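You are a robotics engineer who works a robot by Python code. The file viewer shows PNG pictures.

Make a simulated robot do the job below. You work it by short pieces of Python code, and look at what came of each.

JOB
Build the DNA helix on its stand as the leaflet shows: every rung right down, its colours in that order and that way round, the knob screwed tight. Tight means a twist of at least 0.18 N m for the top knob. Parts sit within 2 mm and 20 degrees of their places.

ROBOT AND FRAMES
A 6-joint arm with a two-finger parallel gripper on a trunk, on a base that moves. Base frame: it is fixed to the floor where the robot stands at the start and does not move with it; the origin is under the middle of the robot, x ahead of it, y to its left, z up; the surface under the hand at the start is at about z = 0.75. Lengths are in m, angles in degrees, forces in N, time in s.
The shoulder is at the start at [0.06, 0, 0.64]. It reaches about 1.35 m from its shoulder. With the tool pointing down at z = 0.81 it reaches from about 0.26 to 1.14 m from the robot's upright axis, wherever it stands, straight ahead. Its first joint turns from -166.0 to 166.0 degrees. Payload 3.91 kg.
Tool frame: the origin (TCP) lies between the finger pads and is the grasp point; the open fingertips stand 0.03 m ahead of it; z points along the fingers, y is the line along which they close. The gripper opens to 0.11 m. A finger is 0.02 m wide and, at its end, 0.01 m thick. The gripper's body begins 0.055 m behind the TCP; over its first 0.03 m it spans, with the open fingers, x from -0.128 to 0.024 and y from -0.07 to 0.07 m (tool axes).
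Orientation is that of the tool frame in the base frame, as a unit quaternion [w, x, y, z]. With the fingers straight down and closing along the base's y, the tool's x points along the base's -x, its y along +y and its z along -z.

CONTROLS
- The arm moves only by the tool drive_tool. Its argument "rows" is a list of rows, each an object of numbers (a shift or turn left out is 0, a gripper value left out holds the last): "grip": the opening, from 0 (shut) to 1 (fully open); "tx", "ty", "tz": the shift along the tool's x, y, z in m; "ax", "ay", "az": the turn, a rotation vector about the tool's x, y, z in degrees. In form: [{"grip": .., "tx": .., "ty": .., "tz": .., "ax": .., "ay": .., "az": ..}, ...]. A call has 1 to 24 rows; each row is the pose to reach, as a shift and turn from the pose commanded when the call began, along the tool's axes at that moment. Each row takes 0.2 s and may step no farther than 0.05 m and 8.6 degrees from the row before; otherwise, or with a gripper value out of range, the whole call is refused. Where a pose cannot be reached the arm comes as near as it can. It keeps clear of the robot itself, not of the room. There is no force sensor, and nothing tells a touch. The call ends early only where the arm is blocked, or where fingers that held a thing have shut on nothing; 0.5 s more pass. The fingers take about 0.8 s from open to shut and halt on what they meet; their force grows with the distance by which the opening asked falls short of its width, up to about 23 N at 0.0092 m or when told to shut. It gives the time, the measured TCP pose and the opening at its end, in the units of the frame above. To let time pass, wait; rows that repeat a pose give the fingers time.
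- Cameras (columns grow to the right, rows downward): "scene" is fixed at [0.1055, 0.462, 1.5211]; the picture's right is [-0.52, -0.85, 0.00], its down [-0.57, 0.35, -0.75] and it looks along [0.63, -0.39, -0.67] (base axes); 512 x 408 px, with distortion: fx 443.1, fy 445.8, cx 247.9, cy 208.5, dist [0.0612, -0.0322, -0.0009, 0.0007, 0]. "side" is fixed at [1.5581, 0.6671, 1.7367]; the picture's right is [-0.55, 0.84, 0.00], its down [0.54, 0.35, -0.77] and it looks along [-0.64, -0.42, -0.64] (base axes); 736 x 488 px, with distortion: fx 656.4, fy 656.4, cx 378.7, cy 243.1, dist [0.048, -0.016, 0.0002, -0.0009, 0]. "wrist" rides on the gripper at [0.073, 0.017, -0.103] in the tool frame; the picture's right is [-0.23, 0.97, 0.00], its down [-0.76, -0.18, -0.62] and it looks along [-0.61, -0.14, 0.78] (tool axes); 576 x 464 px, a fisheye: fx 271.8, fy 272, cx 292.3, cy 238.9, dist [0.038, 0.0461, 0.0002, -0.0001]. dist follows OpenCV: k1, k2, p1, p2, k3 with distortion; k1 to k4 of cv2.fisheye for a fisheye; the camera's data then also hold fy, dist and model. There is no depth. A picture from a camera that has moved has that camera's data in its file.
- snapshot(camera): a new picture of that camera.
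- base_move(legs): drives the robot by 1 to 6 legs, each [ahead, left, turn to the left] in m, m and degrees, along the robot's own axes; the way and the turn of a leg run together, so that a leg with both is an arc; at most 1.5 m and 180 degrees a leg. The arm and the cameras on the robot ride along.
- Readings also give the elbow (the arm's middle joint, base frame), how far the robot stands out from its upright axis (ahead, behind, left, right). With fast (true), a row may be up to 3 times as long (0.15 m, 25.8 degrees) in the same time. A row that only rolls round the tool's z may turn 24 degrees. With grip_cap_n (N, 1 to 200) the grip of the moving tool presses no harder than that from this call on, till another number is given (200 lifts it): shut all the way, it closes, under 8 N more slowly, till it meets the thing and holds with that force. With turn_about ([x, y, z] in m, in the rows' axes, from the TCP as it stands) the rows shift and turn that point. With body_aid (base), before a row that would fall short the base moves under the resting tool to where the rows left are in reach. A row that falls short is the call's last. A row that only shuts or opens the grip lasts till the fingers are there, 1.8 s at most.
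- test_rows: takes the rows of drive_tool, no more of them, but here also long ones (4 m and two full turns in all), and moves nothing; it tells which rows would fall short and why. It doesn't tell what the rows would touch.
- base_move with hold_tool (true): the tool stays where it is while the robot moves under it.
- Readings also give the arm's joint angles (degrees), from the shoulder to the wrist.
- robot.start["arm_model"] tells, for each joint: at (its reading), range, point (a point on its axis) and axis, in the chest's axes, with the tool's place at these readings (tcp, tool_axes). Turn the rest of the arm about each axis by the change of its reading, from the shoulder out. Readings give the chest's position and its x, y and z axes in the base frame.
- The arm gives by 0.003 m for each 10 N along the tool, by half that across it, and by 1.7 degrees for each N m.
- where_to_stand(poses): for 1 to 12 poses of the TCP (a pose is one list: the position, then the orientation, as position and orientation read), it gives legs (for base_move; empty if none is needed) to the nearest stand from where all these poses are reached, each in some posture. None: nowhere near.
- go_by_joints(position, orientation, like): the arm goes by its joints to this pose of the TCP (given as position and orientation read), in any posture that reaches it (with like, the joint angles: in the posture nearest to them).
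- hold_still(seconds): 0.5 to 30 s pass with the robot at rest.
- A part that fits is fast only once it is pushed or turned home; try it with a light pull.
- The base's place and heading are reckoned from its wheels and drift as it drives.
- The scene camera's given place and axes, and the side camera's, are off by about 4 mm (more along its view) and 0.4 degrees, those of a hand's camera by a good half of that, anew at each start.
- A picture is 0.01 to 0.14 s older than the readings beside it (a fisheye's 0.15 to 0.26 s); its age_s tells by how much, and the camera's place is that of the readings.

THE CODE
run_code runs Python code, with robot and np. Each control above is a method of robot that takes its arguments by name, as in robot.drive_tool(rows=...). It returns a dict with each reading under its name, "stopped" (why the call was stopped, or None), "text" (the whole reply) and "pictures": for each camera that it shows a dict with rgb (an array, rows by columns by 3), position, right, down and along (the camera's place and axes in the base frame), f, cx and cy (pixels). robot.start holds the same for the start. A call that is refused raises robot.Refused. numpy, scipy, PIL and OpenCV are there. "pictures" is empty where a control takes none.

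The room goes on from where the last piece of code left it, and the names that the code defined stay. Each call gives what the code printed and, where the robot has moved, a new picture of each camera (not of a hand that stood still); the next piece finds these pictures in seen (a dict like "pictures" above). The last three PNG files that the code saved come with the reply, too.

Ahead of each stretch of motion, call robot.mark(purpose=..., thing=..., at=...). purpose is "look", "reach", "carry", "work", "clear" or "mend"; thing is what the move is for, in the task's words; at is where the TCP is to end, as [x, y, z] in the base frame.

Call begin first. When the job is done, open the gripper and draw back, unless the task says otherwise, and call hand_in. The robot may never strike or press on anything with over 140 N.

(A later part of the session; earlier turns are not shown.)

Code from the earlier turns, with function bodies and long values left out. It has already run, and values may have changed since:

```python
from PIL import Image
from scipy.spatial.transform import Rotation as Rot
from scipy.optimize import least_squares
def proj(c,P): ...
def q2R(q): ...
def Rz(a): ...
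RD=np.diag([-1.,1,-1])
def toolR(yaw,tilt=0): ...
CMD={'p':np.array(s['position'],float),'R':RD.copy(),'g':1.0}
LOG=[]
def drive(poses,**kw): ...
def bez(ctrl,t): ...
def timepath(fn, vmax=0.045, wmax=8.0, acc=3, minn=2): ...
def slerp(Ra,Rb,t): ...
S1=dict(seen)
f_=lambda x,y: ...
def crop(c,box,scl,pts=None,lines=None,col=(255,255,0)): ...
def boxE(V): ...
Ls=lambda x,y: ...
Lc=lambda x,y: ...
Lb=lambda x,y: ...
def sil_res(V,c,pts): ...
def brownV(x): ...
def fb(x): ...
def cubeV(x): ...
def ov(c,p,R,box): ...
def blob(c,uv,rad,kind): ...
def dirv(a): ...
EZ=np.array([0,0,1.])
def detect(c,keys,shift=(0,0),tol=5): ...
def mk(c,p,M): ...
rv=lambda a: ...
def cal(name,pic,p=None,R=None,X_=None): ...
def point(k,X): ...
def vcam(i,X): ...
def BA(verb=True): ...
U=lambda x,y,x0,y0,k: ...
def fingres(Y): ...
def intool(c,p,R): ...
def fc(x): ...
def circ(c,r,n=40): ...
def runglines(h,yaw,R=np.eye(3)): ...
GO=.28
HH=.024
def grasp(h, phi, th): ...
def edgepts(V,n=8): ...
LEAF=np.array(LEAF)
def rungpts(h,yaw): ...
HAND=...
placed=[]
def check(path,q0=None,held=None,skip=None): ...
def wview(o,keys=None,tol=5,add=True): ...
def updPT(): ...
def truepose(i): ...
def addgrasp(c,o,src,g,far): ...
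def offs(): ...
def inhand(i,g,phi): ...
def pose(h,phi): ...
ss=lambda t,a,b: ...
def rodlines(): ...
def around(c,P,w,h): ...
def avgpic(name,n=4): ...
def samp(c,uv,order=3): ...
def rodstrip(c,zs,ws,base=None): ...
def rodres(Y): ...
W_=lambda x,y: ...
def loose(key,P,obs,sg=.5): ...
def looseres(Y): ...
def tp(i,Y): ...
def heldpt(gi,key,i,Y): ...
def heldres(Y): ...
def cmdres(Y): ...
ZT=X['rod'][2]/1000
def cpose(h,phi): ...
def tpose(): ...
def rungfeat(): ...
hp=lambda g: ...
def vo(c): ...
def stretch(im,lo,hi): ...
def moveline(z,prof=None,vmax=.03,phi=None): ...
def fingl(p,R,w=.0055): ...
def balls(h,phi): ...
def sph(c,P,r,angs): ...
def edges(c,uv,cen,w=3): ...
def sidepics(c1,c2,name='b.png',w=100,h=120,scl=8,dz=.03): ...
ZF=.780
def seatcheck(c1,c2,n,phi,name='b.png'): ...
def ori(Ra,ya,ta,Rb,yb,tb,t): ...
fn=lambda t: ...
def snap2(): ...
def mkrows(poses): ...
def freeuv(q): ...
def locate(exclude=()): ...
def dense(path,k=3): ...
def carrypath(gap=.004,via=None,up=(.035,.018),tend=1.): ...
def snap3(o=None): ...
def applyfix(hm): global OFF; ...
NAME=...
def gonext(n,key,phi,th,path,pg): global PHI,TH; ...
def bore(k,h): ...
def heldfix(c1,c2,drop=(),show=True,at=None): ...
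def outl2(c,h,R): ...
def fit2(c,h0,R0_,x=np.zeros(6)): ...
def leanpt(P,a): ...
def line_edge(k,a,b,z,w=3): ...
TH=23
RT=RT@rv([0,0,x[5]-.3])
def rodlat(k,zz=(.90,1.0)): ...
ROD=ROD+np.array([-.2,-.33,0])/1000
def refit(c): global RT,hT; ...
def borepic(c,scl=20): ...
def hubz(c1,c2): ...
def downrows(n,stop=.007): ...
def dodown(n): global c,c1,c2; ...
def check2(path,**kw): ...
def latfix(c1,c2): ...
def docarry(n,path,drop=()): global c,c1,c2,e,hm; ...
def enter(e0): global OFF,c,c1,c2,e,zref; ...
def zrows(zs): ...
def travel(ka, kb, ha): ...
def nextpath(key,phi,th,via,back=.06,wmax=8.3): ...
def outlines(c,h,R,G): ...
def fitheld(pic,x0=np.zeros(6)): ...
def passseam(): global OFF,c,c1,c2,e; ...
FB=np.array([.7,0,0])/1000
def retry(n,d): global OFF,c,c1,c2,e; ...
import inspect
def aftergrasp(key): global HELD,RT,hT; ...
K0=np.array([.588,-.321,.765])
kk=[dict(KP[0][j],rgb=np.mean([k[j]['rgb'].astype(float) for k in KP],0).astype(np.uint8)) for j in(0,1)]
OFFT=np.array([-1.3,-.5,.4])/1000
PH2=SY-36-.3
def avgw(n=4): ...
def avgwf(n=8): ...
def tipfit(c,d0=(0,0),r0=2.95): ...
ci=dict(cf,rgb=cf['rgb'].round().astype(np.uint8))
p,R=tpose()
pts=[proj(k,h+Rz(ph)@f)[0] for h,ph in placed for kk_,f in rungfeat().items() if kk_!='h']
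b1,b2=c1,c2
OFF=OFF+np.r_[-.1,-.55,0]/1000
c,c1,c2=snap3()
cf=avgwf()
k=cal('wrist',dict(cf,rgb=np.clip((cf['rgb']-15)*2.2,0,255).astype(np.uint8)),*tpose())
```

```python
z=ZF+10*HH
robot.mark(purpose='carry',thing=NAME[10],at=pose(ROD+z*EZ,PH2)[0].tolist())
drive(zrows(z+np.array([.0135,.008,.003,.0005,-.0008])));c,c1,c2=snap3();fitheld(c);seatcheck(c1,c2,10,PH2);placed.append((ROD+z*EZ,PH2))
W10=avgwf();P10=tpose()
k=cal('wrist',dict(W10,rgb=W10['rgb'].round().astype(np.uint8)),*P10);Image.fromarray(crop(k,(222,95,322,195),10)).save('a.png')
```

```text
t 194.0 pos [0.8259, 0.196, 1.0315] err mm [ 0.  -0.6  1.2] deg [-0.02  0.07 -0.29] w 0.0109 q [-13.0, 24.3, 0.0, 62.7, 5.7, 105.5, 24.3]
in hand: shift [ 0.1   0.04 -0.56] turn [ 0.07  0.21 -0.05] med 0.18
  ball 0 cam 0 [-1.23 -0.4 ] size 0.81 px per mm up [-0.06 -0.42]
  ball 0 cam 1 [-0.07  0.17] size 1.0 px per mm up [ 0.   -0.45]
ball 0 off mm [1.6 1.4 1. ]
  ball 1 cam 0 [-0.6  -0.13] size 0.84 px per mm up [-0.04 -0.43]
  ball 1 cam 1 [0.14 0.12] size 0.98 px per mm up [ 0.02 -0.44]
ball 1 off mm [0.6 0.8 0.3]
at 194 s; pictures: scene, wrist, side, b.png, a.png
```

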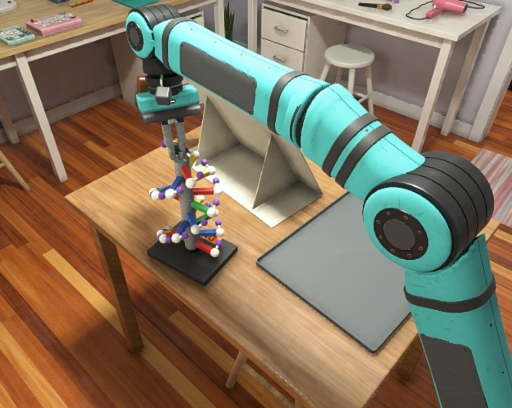

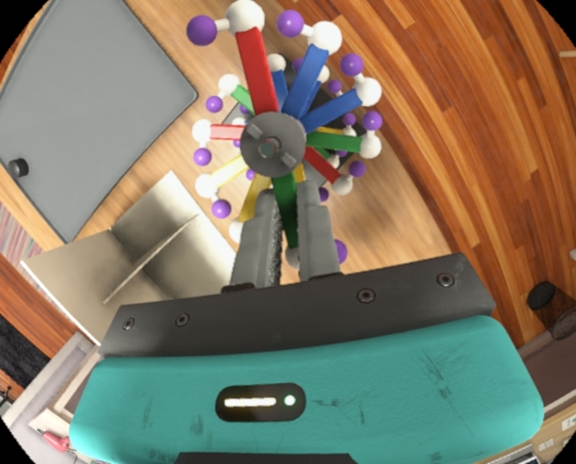

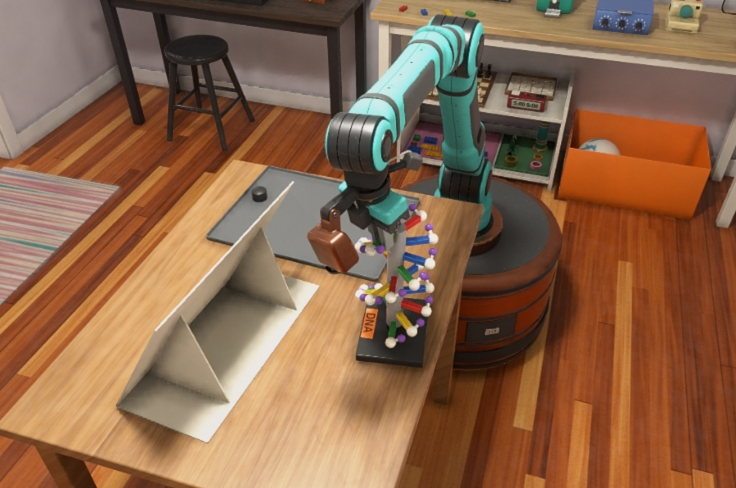

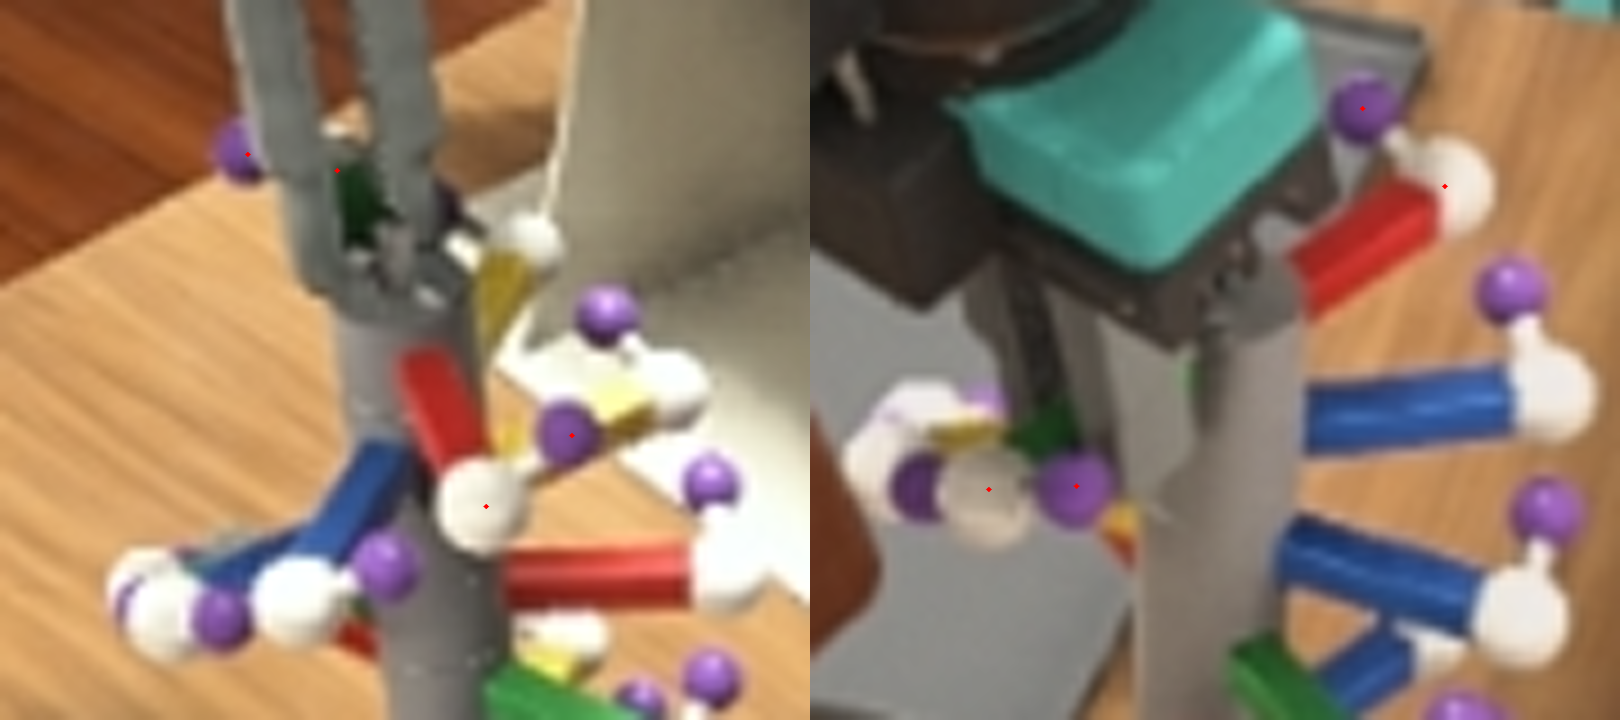

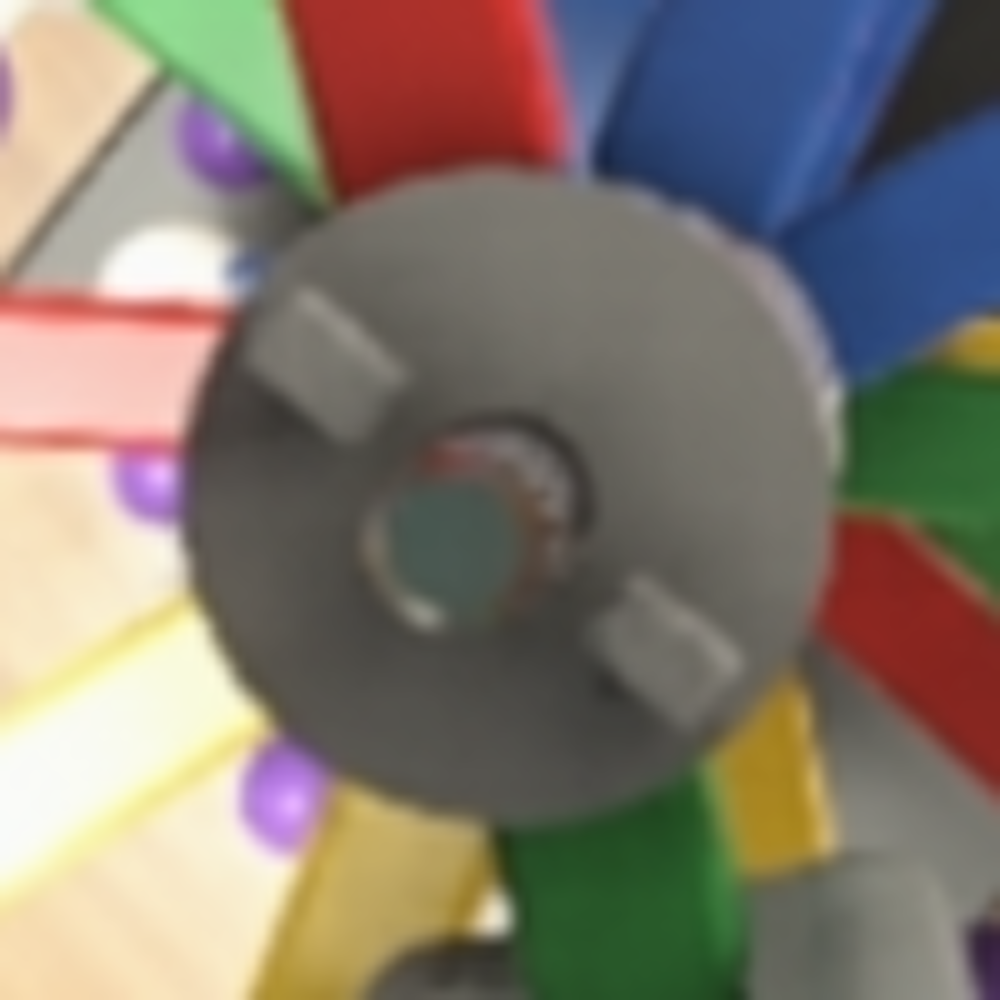

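```python
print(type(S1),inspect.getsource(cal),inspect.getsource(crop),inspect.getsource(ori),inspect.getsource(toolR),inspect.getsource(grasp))
from scipy.spatial import ConvexHull
def cyl_outline(k,cen,r,h,n=48,R=np.eye(3)):
    an=np.arange(0,360,2);C=np.array([r*dirv(a) for a in an]);P=cen+np.vstack([C,C+h*EZ])@R.T;uv=proj(k,P);H=uv[ConvexHull(uv).vertices];H=np.vstack([H,H[:1]])
    s=np.r_[0,np.cumsum(np.linalg.norm(np.diff(H,axis=0),axis=1))];t=np.linspace(0,s[-1],n,endpoint=False)
    f=lambda t:np.c_[np.interp(t%s[-1],s,H[:,0]),np.interp(t%s[-1],s,H[:,1])]
    d=f(t+.5)-f(t-.5);nn=np.c_[d[:,1],-d[:,0]];nn/=np.linalg.norm(nn,axis=1)[:,None]
    return f(t),nn,uv
def support(k,cen,r,h,nn,R=np.eye(3)): return (cyl_outline(k,cen,r,h,R=R)[2]@nn.T).max(0)
ks=[S1[0] if not isinstance(S1,dict) else S1['scene'],kk[1]]
ks[0]=dict(kk[0],rgb=ks[0]['rgb'])
x=np.array([588,-321,753.2,18,22.])
for it in range(4):
    ob=[]
    for k in ks:
        u,nn,_=cyl_outline(k,x[:3]/1000,x[3]/1000,x[4]/1000);ee,_=edges(k,u,u-nn,2.5 if it<2 else 1.5);ob.append((k,ee,nn))
    r=least_squares(lambda x:np.concatenate([support(k,x[:3]/1000,x[3]/1000,x[4]/1000,nn)-(ee*nn).sum(1) for k,ee,nn in ob]+[[(x[2]-753.2)*1]]),x,loss='soft_l1',f_scale=.2);x=r.x
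print(x,r.fun.std());KX=x/1000
Image.fromarray(np.hstack([crop(k,around(k,K0,40,36),18,pts=list(cyl_outline(k,KX[:3],KX[3],KX[4])[0])) for k in ks])).save('a.png')
```

```text
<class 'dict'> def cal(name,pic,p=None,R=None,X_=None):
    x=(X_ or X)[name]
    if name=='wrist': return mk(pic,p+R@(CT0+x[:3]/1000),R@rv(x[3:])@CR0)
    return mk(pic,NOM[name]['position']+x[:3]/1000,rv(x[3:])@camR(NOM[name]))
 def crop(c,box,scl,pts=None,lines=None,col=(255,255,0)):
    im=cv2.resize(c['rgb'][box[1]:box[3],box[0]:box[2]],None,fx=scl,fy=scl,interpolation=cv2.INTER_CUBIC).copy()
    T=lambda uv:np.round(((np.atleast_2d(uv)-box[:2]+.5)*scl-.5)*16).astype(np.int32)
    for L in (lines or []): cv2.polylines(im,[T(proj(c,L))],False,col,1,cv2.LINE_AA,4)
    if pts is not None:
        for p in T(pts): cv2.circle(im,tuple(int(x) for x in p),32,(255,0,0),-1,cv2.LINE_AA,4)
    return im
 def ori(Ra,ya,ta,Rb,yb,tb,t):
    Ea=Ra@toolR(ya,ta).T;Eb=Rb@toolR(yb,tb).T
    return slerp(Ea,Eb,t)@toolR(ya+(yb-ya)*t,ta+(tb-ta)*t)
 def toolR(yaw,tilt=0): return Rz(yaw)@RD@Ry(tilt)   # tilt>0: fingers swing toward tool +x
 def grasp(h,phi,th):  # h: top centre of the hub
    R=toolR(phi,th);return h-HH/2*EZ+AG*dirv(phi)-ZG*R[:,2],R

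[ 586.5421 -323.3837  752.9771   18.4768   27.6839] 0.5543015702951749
at 194 s; pictures: a.png
```

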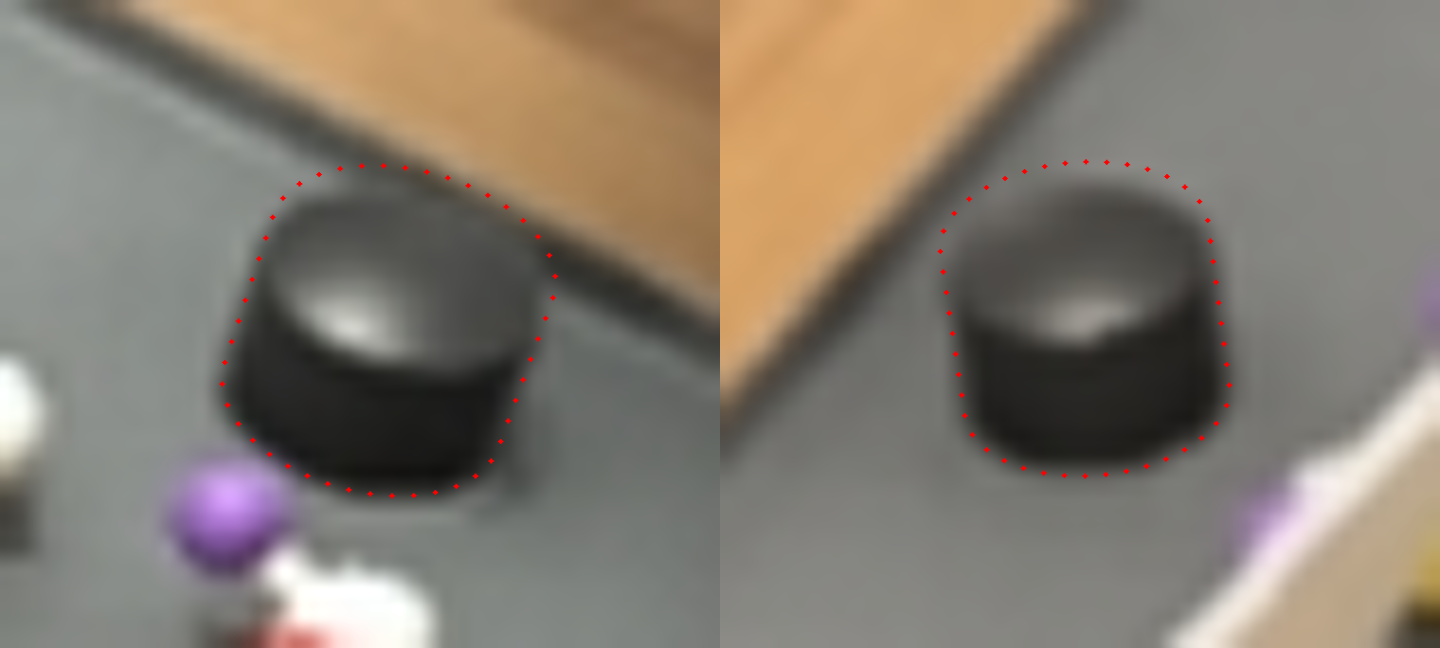

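```python
x=np.array([587,-323,753.2,18,22.])
for it in range(4):
    ob=[]
    for j,k in enumerate(ks):
        u,nn,_=cyl_outline(k,x[:3]/1000,x[3]/1000,x[4]/1000)
        if j==0:m=(nn@[.45,-.89]<.55)&(nn@[-.65,.76]<.9);u,nn=u[m],nn[m]
        ee,_=edges(k,u,u-nn,1.6);ob.append((k,ee,nn))
    r=least_squares(lambda x:np.concatenate([support(k,x[:3]/1000,x[3]/1000,x[4]/1000,nn)-(ee*nn).sum(1) for k,ee,nn in ob]+[[(x[2]-753.2)*.3]]),x,loss='soft_l1',f_scale=.2);x=r.x
print(x,r.fun.std());KX=x/1000
kw=cal('wrist',dict(W10,rgb=W10['rgb'].round().astype(np.uint8)),*P10)
Image.fromarray(np.hstack([crop(k,around(k,K0,30,30),18,pts=list(cyl_outline(k,KX[:3],KX[3],KX[4])[0])) for k in ks+[kw]])).save('a.png')
print(HAND.min(0),HAND.max(0),LEAF.min(0),LEAF.max(0))
```

```text
[ 586.5415 -323.2927  753.2412   18.5183   23.6167] 0.3853788669601334
[-0.129 -0.06  -0.15 ] [ 0.0956  0.06   -0.042 ] [ 0.7625 -0.193   0.751 ] [1.2075 0.0591 1.012 ]
at 194 s; pictures: a.png
```

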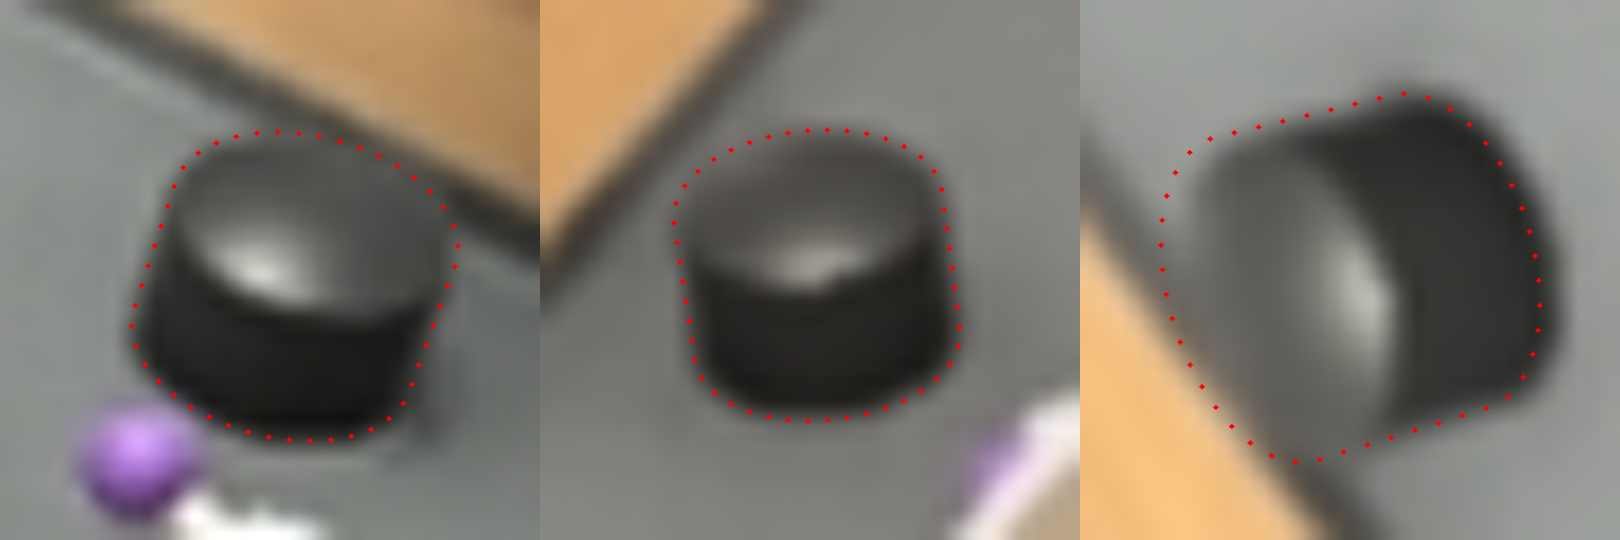

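```python
KR,KH=.018,.0225;KB=np.array([.5867,-.3230,.7532]);YK=80.
pk=KB+.034*EZ;Rk=toolR(YK,0);pe=pk-OFFT
pa,Ra=CMD['p']+.001*EZ,CMD['R'].copy();d=EZ*.5-Ra[:,2];d/=np.linalg.norm(d);pb=pa+.030*d;pm=pe+.035*EZ
def fn(t):
    if t<.08:return pa+(pb-pa)*t/.08,Ra,None
    t=(t-.08)/.92;return bez([pb,pb+.06*d,np.array([.62,.18,1.13]),np.array([.54,-.05,1.03]),pm+.10*EZ,pm],t),ori(Ra,PH2,TH,Rk,YK,0,ss(t,.03,.88)),GO+(.52-GO)*ss(t,.25,.6)
path=[(pa,Ra,GO)]+timepath(fn,acc=3,wmax=8.3,vmax=.047)+[(pe+d*EZ,Rk,None) for d in(.021,.011,.008)]
for p in path:print(p[0],p[2])
check2(path)
```

```text
[0.8259 0.1966 1.0313] 0.28
[0.8283 0.1961 1.0464] None
[0.8267 0.1945 1.0759] 0.28
[0.7879 0.1818 1.0948] 0.28
[0.7506 0.1619 1.0976] 0.28
[0.7183 0.1377 1.0941] 0.29818005106230705
[0.69   0.1098 1.0868] 0.3395945985977131
[0.665  0.0781 1.0764] 0.3902000727920188
[0.643  0.0427 1.0633] 0.4413805610722629
[0.6244 0.0039 1.0476] 0.4850949393849451
[ 0.6096 -0.0361  1.0304] 0.5128286822710996
[ 0.5984 -0.0766  1.0118] 0.52
[ 0.5903 -0.1173  0.992 ] 0.52
[ 0.585  -0.1578  0.9709] 0.52
[ 0.5821 -0.1978  0.9483] 0.52
[ 0.5815 -0.2366  0.9237] 0.52
[ 0.5828 -0.2734  0.8962] 0.52
[ 0.5857 -0.3056  0.8636] 0.52
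[ 0.5876 -0.3201  0.8369] 0.52
[ 0.588  -0.3225  0.8218] 0.52
[ 0.588  -0.3225  0.8078] None
[ 0.588  -0.3225  0.7978] None
[ 0.588  -0.3225  0.7948] None
n 69 close: {('tip', 'rod'): (0.025, 2), ('tip', 'helix'): (-0.01, 2)} qmin [ -13.   -5.    0.   56.   -4.   61. -111.] qmax [ 31.  26.   0. 112.   6. 111.  24.] dq 4.0
23 rows; every row is in reach
at 194 s; pictures: scene, wrist, side
```

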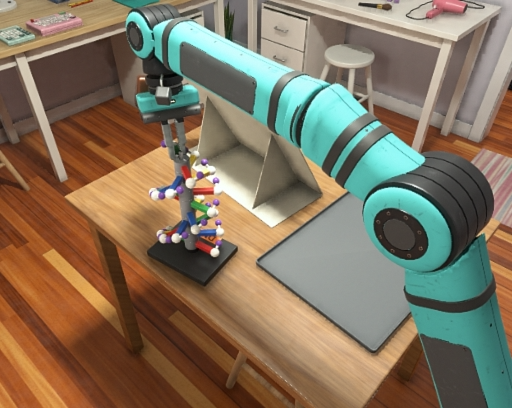

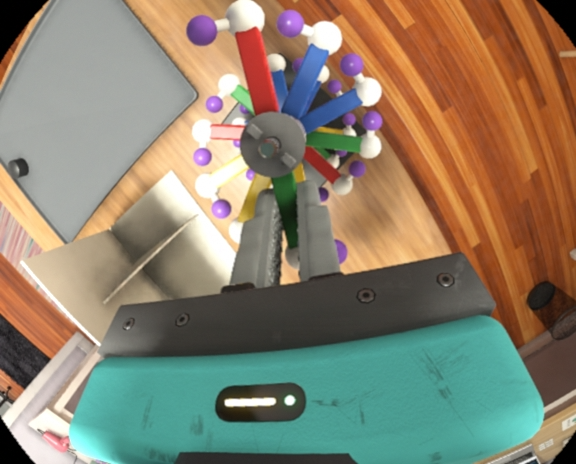

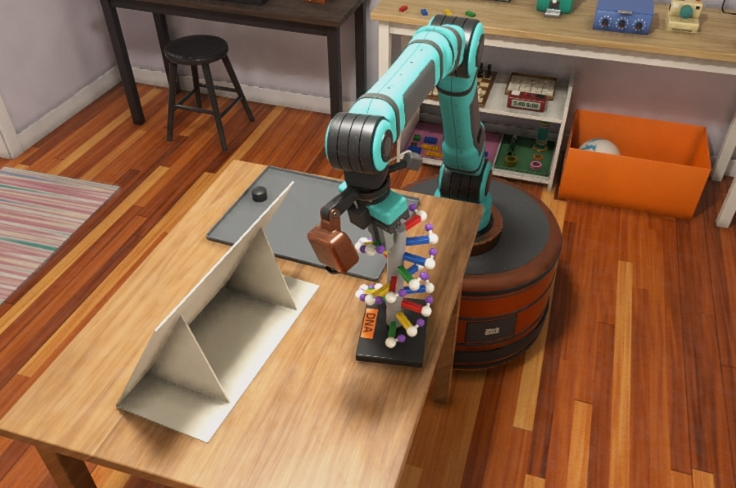

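```python
def fn(t):
    if t<.08:return pa+(pb-pa)*t/.08,Ra,None
    t=(t-.08)/.92;return bez([pb,pb+.07*d,np.array([.62,.18,1.13]),np.array([.54,-.05,1.03]),pm+.10*EZ,pm],t),ori(Ra,PH2,TH,Rk,YK,0,ss(t,.03,.88)),GO+(.52-GO)*ss(t,.25,.6)
path=[(pa,Ra,GO)]+timepath(fn,acc=3,wmax=8.3,vmax=.047)+[(pe+d_*EZ,Rk,None) for d_ in(.021,.012,.009)]
check2(path)
robot.mark(purpose='clear',thing=NAME[10],at=path[0][0].tolist());drive(path[:1])
robot.mark(purpose='reach',thing='top knob',at=pk.tolist());o=drive(path[1:])
c,c1,c2=snap3();seatcheck(c1,c2,10,PH2)
WK=avgw(6);kw=cal('wrist',WK,CMD['p']+OFFT,CMD['R'])
circ=lambda cen,r,R=np.eye(3):cen+np.array([r*dirv(a) for a in np.arange(0,361,10)])@R.T
Image.fromarray(crop(kw,around(kw,KB+.012*EZ,200,140),6,lines=[circ(KB,KR),circ(KB+KH*EZ,KR)])).save('a.png')
```

```text
n 69 close: {('tip', 'rod'): (0.025, 2), ('tip', 'helix'): (-0.01, 2)} qmin [ -13.   -5.    0.   56.   -4.   61. -111.] qmax [ 31.  26.   0. 112.   6. 111.  24.] dq 4.0
23 rows; every row is in reach
t 194.7 pos [0.828, 0.1981, 1.0317] err mm [2.1 1.5 0.4] deg [-0.21  0.2  -0.03] w 0.0313 q [-13.0, 24.4, 0.0, 62.6, 5.7, 105.6, 24.3]
t 200.1 pos [0.588, -0.3212, 0.7952] err mm [ 0.   1.3 -0.6] deg [ 0.34  0.13 -0.23] w 0.056 q [31.5, 6.5, 0.0, 112.0, 0.2, 61.5, -111.4]
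  ball 0 cam 0 [-0.21 -0.69] size 1.04 px per mm up [-0.06 -0.42]
  ball 0 cam 1 [-0.51  0.95] size 0.92 px per mm up [ 0.   -0.45]
ball 0 off mm [ 2.2 -0.1 -0.1]
  ball 1 cam 0 [-0.39 -0.13] size 0.91 px per mm up [-0.04 -0.43]
  ball 1 cam 1 [-0.01  0.16] size 1.09 px per mm up [ 0.02 -0.44]
ball 1 off mm [0.6 0.4 0.1]
at 200 s; pictures: scene, wrist, side, b.png, a.png
```

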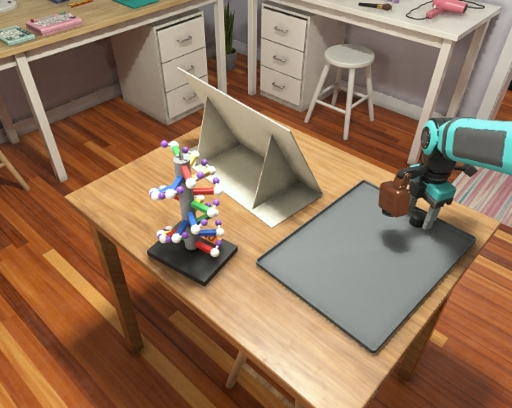

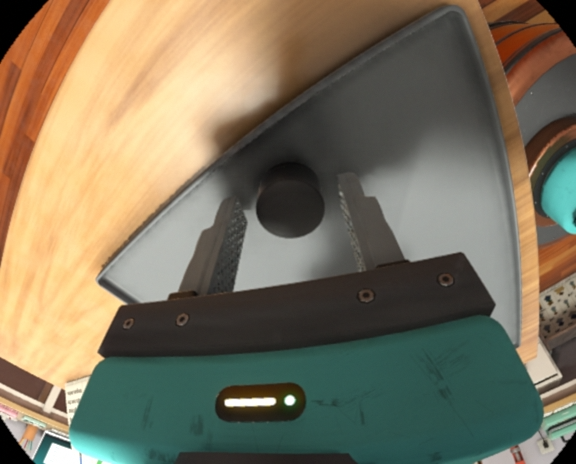

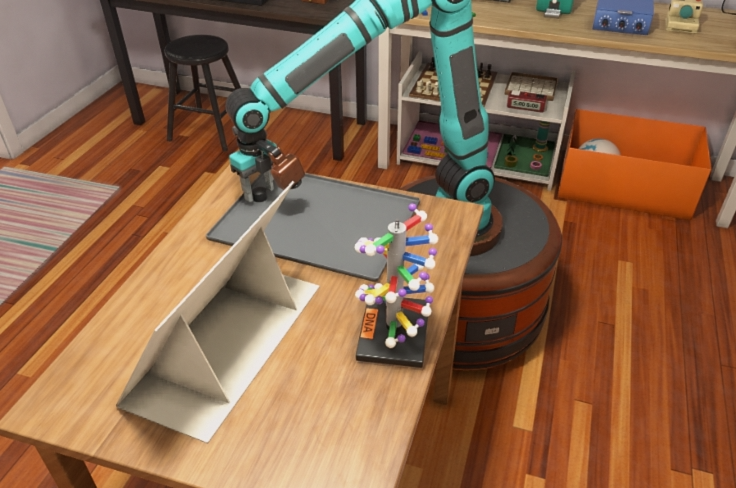

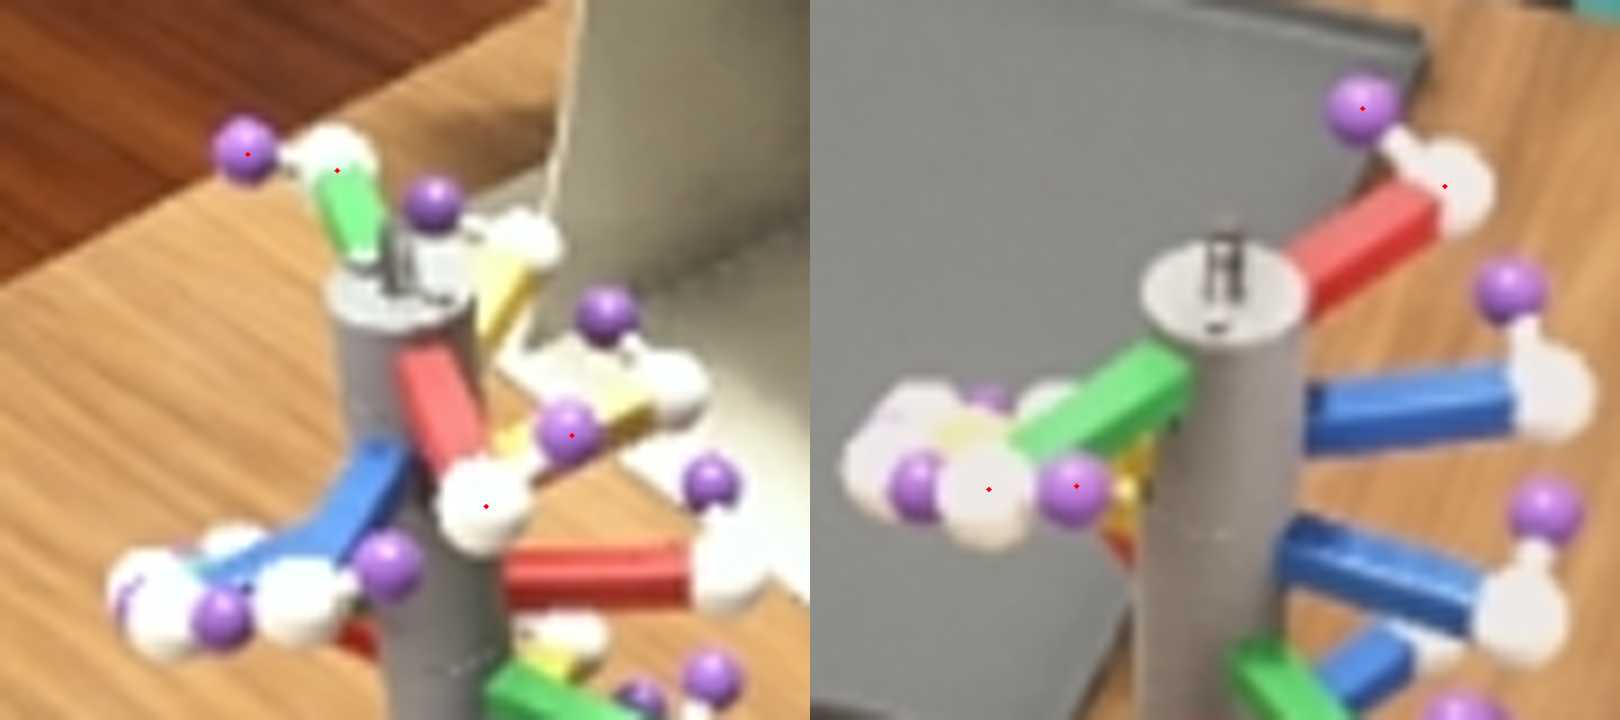

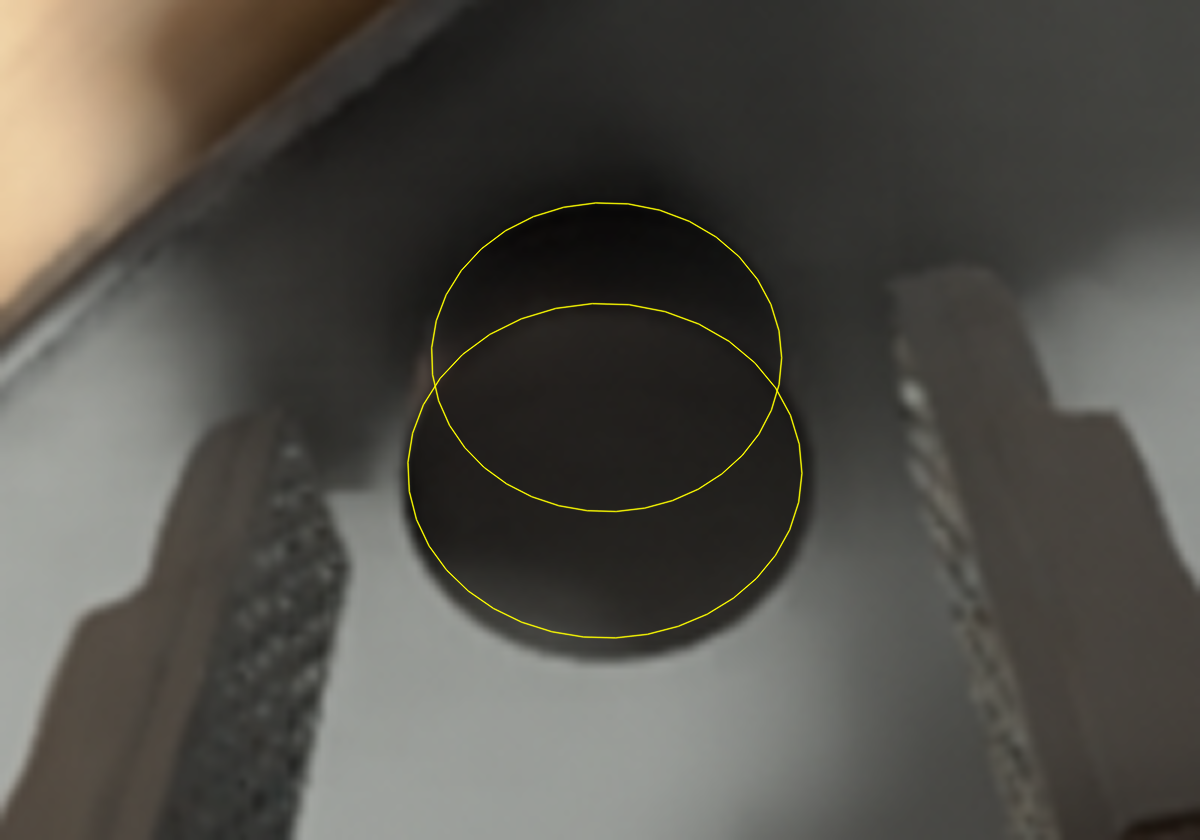

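```python
WKf=avgwf(16)
def lg(pic): return dict(pic,rgb=np.clip((np.log(pic['rgb'].astype(float)+5)-np.log(15))*105,0,255))
def u8(pic): return dict(pic,rgb=np.clip(pic['rgb'],0,255).round().astype(np.uint8))
Rm=rv([.25,.1,-.2])@CMD['R']
kw=cal('wrist',u8(lg(WKf)),CMD['p']+OFFT,Rm);kf=dict(kw,rgb=WKf['rgb'])
x=np.r_[KB*1000,18.5,23.]
for it in range(4):
    u,nn,_=cyl_outline(kw,x[:3]/1000,x[3]/1000,x[4]/1000,n=90);ee,_=edges(kf,u,u-nn,4 if it==0 else 2)
    r=least_squares(lambda x:np.r_[support(kw,x[:3]/1000,x[3]/1000,x[4]/1000,nn)-(ee*nn).sum(1),(x[2]-753.2)*3],x,loss='soft_l1',f_scale=.2);x=r.x
print(x,r.fun.std(),'knob bottom in tool',Rm.T@(x[:3]-(CMD['p']+OFFT)*1000))
b=around(kw,KB+.012*EZ,110,110)
Image.fromarray(np.hstack([crop(kw,b,7),crop(kw,b,7,pts=ee,lines=[circ(x[:3]/1000,x[3]/1000),circ((x[:3]+x[4]*EZ)/1000,x[3]/1000)])])).save('a.png')
```

```text
[ 586.7185 -322.199   753.2      18.5852   24.6271] 0.5248617642199208 knob bottom in tool [-0.6201  0.0168 43.003 ]
at 200 s; pictures: a.png
```

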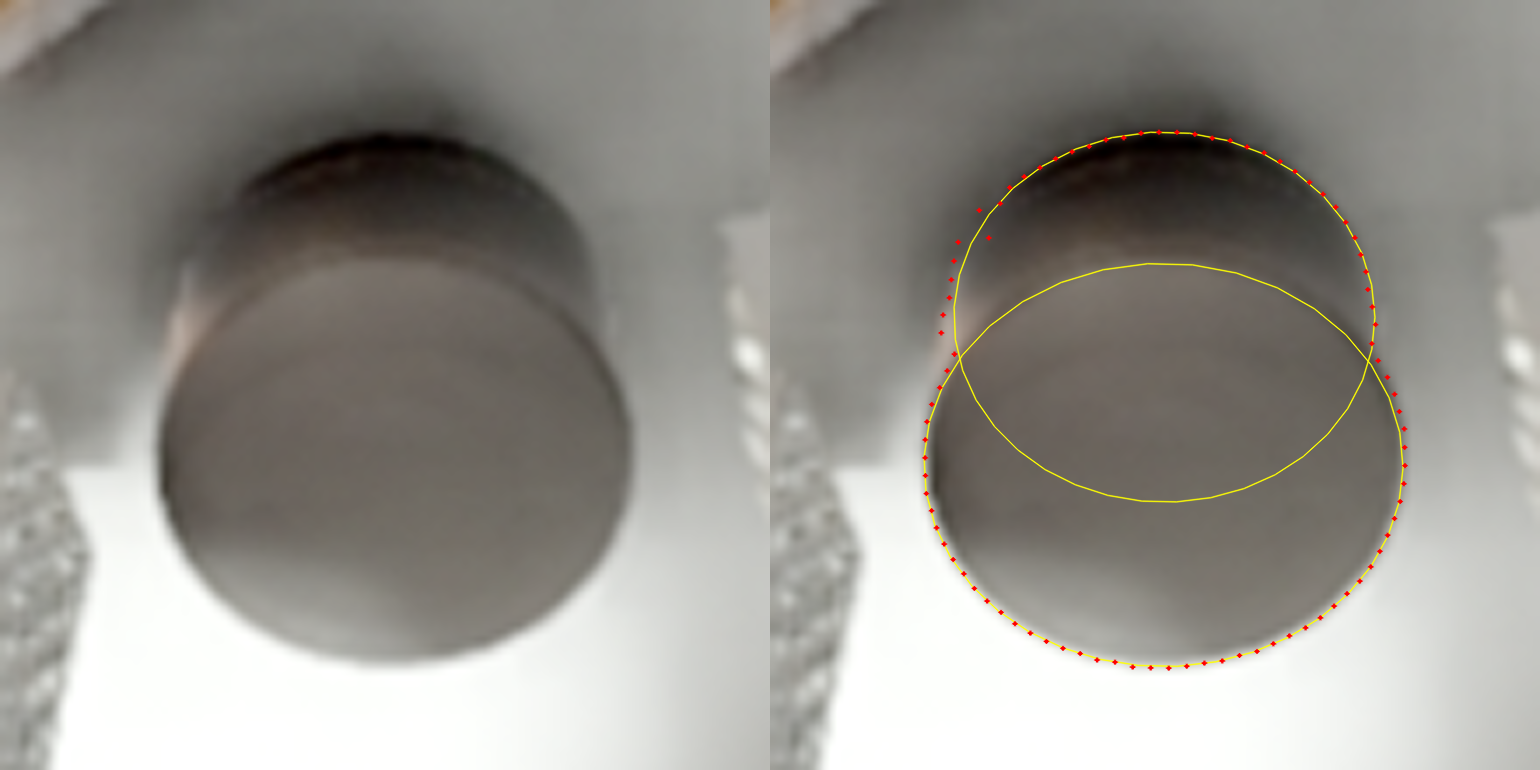

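```python
pe2=pe-.0003*Rk[:,0]+.0005*EZ
o=drive([(pe2+.003*EZ,Rk,.46),(pe2,Rk,.40),(pe2,Rk,0.)],grip_cap_n=12)
WKf=avgwf(16)
def knobfit(pic,x0,fixr=None,show=True):
    kw=cal('wrist',u8(lg(pic)),np.zeros(3),RD);kf=dict(kw,rgb=pic['rgb']);x=np.array(x0,float)
    for it in range(4):
        u,nn,_=cyl_outline(kw,x[:3]/1000,x[3]/1000,x[4]/1000,n=90);m=np.abs(nn@[.97,-.23])<.75;u,nn=u[m],nn[m];ee,_=edges(kf,u,u-nn,3 if it==0 else 2)
        r=least_squares(lambda x:np.r_[support(kw,x[:3]/1000,x[3]/1000,x[4]/1000,nn)-(ee*nn).sum(1),(x[2]-x0[2])*.3,(x[3]-x0[3])*10,(x[4]-x0[4])*10],x,loss='soft_l1',f_scale=.2);x=r.x
    print('knob bottom in tool',RD.T@x[:3],x[3:],'med',np.median(np.abs(r.fun)).round(2))
    if show:
        b=around(kw,x[:3]/1000+.012*EZ,130,120)
        Image.fromarray(np.hstack([crop(kw,b,6),crop(kw,b,6,pts=ee,lines=[circ(x[:3]/1000,x[3]/1000),circ((x[:3]+x[4]*EZ)/1000,x[3]/1000)])])).save('a.png')
    return x
xk=knobfit(WKf,[0,0,-34.2,18.56,24.6])
```

```text
t 201.8 pos [0.5877, -0.3221, 0.787] err mm [-0.4  0.1 -0.3] deg [ 0.25  0.06 -0.3 ] w 0.037 q [31.4, 6.8, 0.0, 112.6, 0.3, 60.5, -111.4]
knob bottom in tool [ 1.3452  0.0561 34.6201] [18.558  24.5997] med 0.07
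at 202 s; pictures: scene, wrist, side, a.png
```

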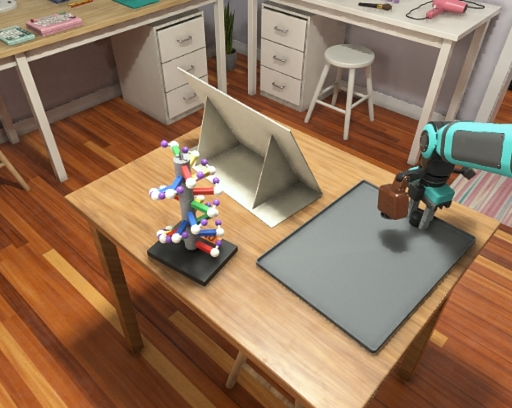

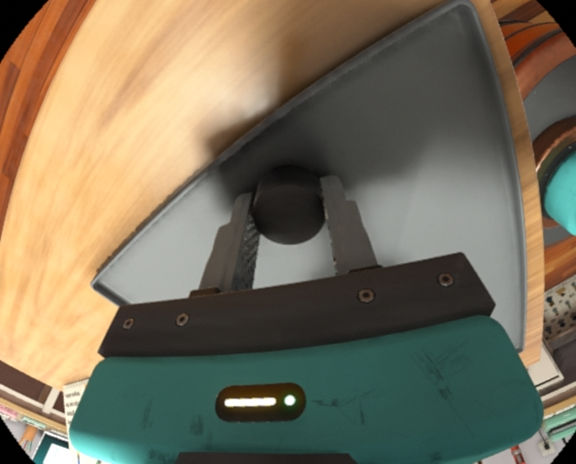

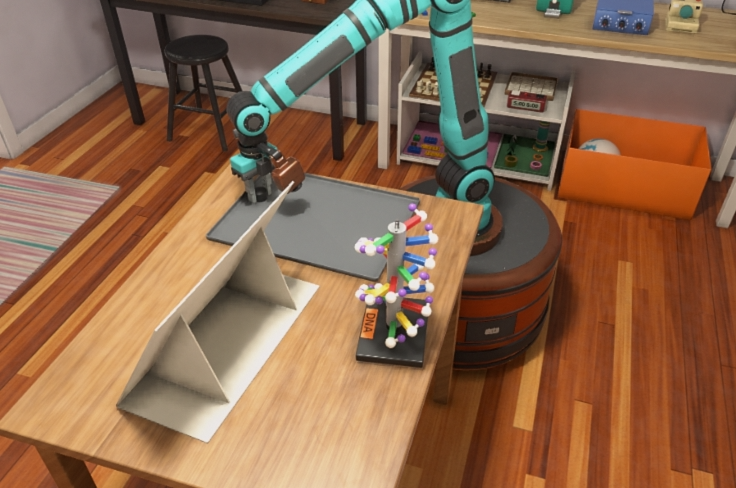

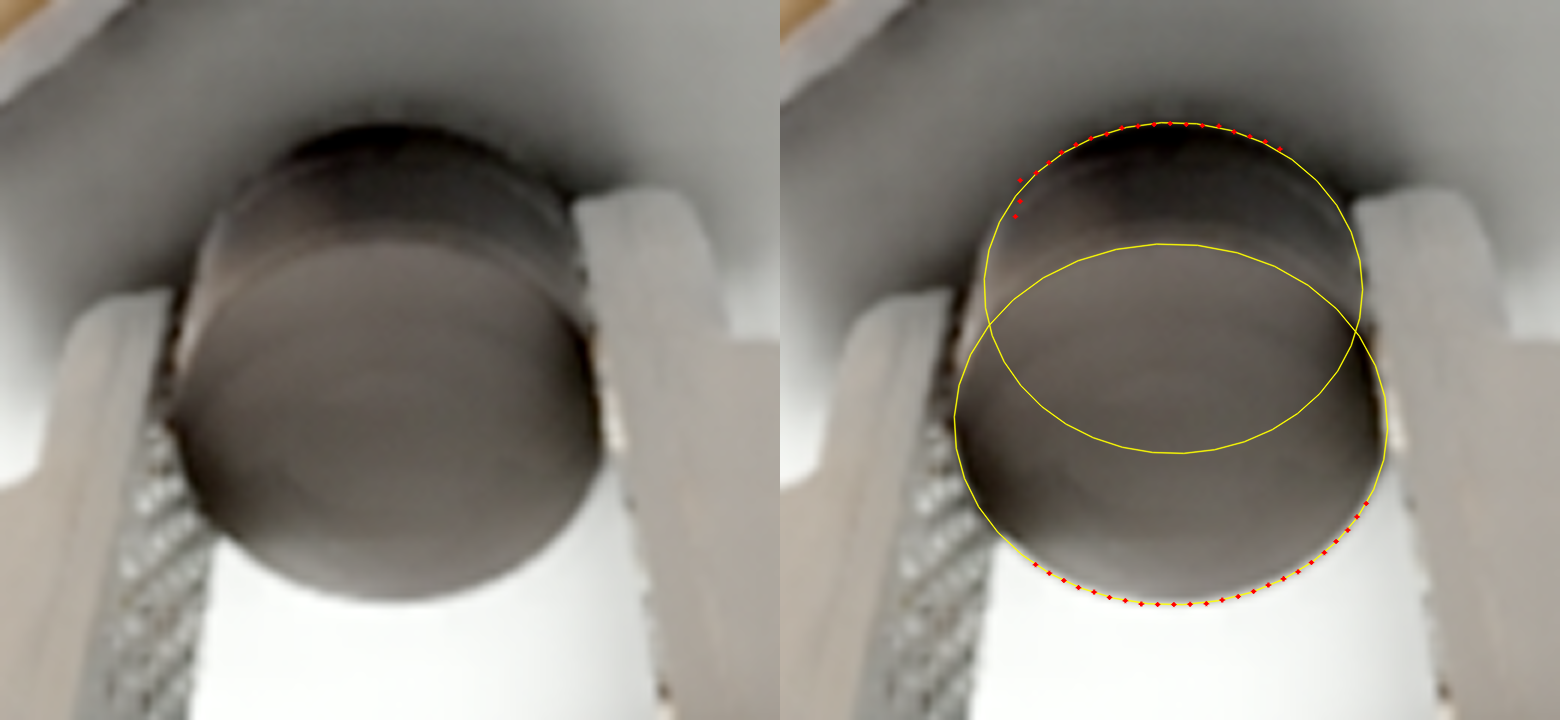

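```python
kT=np.array([1.1,.05,35.])/1000;KR,KH=.0186,.0247
OFF=np.array([-1.1,.3,.0])/1000
def kpose(zb,yaw):
    R=toolR(yaw,0);return ROD+zb*EZ-R@kT-OFF,R
Y0=180.
pe,Re=kpose(ZT+.005,Y0);pa,Ra=CMD['p'].copy(),CMD['R'].copy()
ctrl=[pa,pa+.15*EZ,np.array([.55,-.02,1.13]),pe+.045*EZ+[-.01,-.01,0],pe+.02*EZ,pe]
fn=lambda t:(bez(ctrl,t),toolR(YK+(Y0-YK)*ss(t,.08,.9),0),None)
P=timepath(fn,acc=4);a,b=P[-2:];path=P[:-1]+[(a[0]*.25+b[0]*.75,slerp(a[1],b[1],.75),None),b]
HELD=kT+np.vstack([circ(np.zeros(3),KR),circ(-KH*EZ,KR),circ(np.zeros(3),KR/2)])
for p in path:print(p[0])
try: check2(path,held=HELD)
except AssertionError as ex: print(ex)
```

```text
[ 0.588  -0.3216  0.7982]
[ 0.5876 -0.3172  0.8194]
[ 0.587  -0.3045  0.8494]
[ 0.5871 -0.2806  0.8857]
[ 0.5889 -0.2517  0.9181]
[ 0.5925 -0.2196  0.9472]
[ 0.5982 -0.1855  0.9735]
[ 0.6058 -0.1498  0.9973]
[ 0.6154 -0.1132  1.0186]
[ 0.6271 -0.0758  1.0376]
[ 0.6408 -0.038   1.0542]
[ 0.6561 -0.0009  1.0683]
[0.6722 0.0337 1.0793]
[0.6888 0.0658 1.0877]
[0.7058 0.0956 1.0937]
[0.723  0.1232 1.0974]
[0.7403 0.1487 1.0988]
[0.7577 0.1721 1.0974]
[0.7713 0.1887 1.0934]
[0.7822 0.2008 1.0849]
[0.7841 0.2028 1.0774]
[0.7848 0.2034 1.0749]
Traceback (most recent call last):
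  File "code67", line 6, in check2
    with contextlib.redirect_stdout(b):_check(dense(path),**kw)
                                       ~~~~~~^^^^^^^^^^^^^^^^^^
  File "code12", line 22, in check
    if placed:obs['helix']=np.vstack([rungpts(*a) for a in placed])
                                      ~~~~~~~^^^^
  File "code12", line 14, in rungpts
    return np.vstack([circ(h+.002*EZ,.016,12),circ(h-HH*EZ,.016,12)]+[np.linspace(h-.007*EZ+sg*.016*dirv(yaw),h-.007*EZ+sg*.075*dirv(yaw),10) for sg in(1,-1)]+[[h+sg*.066*dirv(yaw+18)+.007*EZ] for sg in(1,-1)])
                      ~~~~^^^^^^^^^^^^^^^^^^^
  File "code121", line 10, in <lambda>
    circ=lambda cen,r,R=np.eye(3):cen+np.array([r*dirv(a) for a in np.arange(0,361,10)])@R.T
                                                                                         ^^^
AttributeError: 'int' object has no attribute 'T'
at 202 s; pictures: none, as the robot has not moved
```

```python
def circ(cen,r,n=37): return cen+np.array([r*dirv(a) for a in np.linspace(0,360,n)])
try: check2(path,held=HELD)
except AssertionError as ex: print(ex)
print(robot.start['arm_model'])
```

```text
n 66 close: {('tip', 'rod'): (0.008, 65), ('tip', 'helix'): (0.024, 65), ('held', 'rod'): (0.01, 65), ('held', 'helix'): (0.018, 65)} qmin [ -16.   -3.    0.   69.   -0.   61. -164.] qmax [  31.   16.    0.  112.   -0.   95. -109.] dq 2.0
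22 rows; every row is in reach
{('tip', 'rod'): (0.008, 65), ('held', 'rod'): (0.01, 65), ('held', 'helix'): (0.018, 65)}
{'at': [2.48, -6.16, 0.0, 103.81, 0.0, 82.25, -2.48], 'range': [[-164.0, 164.0], [-84.0, 118.0], [0.0, 0.0], [2.0, 147.0], [-164.0, 164.0], [-115.0, 115.0], [-172.0, 172.0]], 'point': [[-0.0012, 0.0, -0.1493], [-0.0016, 0.0, 0.0007], [-0.0211, 0.0009, 0.1774], [-0.0207, 0.0008, 0.595], [0.1588, -0.0069, 0.6179], [0.5274, -0.0229, 0.5693], [0.5276, -0.0229, 0.4993]], 'axis': [[0.0025, -0.0001, -1.0], [0.0433, 0.9991, 0.0], [0.0, 0.0, 0.0], [0.0433, 0.9991, 0.0], [0.9905, -0.0429, -0.1307], [0.0433, 0.9991, 0.0], [0.0041, -0.0001, -1.0]], 'slides': [False, False, False, False, False, False, False], 'tcp': [0.5282, -0.0229, 0.3643], 'tool_axes': [[-1.0, 0.0, -0.0041], [0.0, 1.0, -0.0001], [0.0041, -0.0001, -1.0]]}
at 202 s; pictures: scene, wrist, side
```

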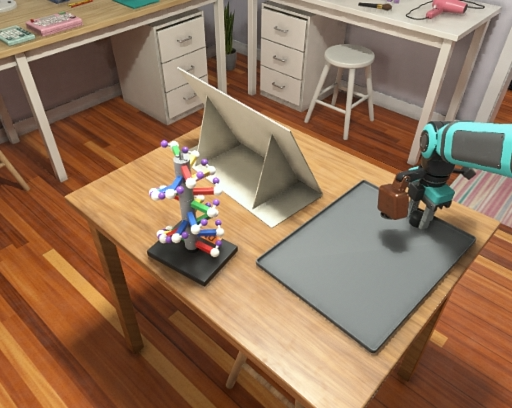

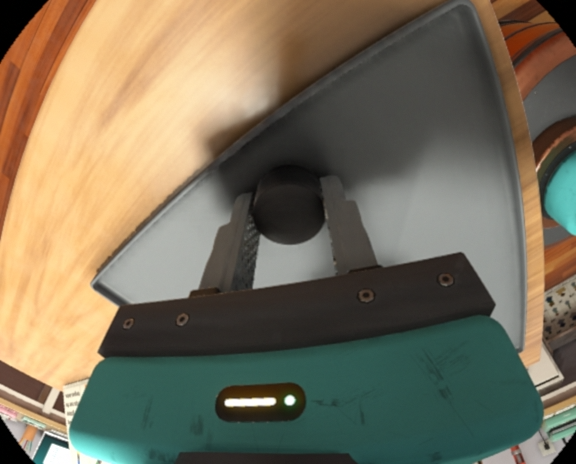

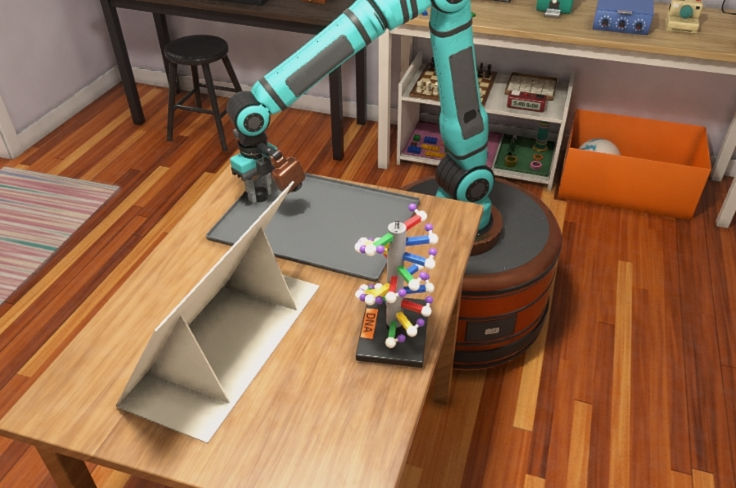

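```python
def avg2(n=4):
    P=[snap2() for i in range(n)]
    return [dict(P[0][j],rgb=np.mean([k[j]['rgb'].astype(float) for k in P],0).round().astype(np.uint8)) for j in(0,1)]
REF=avg2(6)
OFF[1]+=.0008;pe,Re=kpose(ZT+.005,Y0);ctrl=[pa,pa+.15*EZ,np.array([.55,-.02,1.13]),pe+.045*EZ+[-.01,-.01,0],pe+.02*EZ,pe]
P=timepath(fn,acc=4);a,b=P[-2:];path=P[:-1]+[(a[0]*.25+b[0]*.75,slerp(a[1],b[1],.75),None),b]
robot.mark(purpose='carry',thing='top knob',at=kpose(1.030,Y0)[0].tolist())
o=drive(path);c1,c2=avg2();WKf=avgwf(8);xk=knobfit(WKf,[-1.3,0,-34.6,18.56,24.6])
def kview(c1,c2,zb,name='b.png',w=80,h=80,scl=10):
    Image.fromarray(np.hstack([crop(k,around(k,ROD+1.035*EZ,w,h),scl,lines=[circ(ROD+FB+zb*EZ,KR),circ(ROD+FB+(zb+KH)*EZ,KR),circ(ROD+FB+1.02*EZ,.016)]) for k in(c1,c2)])).save(name)
kview(c1,c2,ZT+.005)
```

```text
t 207.3 pos [0.7838, 0.204, 1.0744] err mm [-1.   1.4 -0.5] deg [0.   0.23 0.  ] w 0.037 q [-15.7, 15.8, 0.0, 70.0, 0.0, 94.1, -164.3]
knob bottom in tool [ 1.6192  0.043  34.3148] [18.562  24.5999] med 0.1
at 207 s; pictures: scene, wrist, side, a.png, b.png
```

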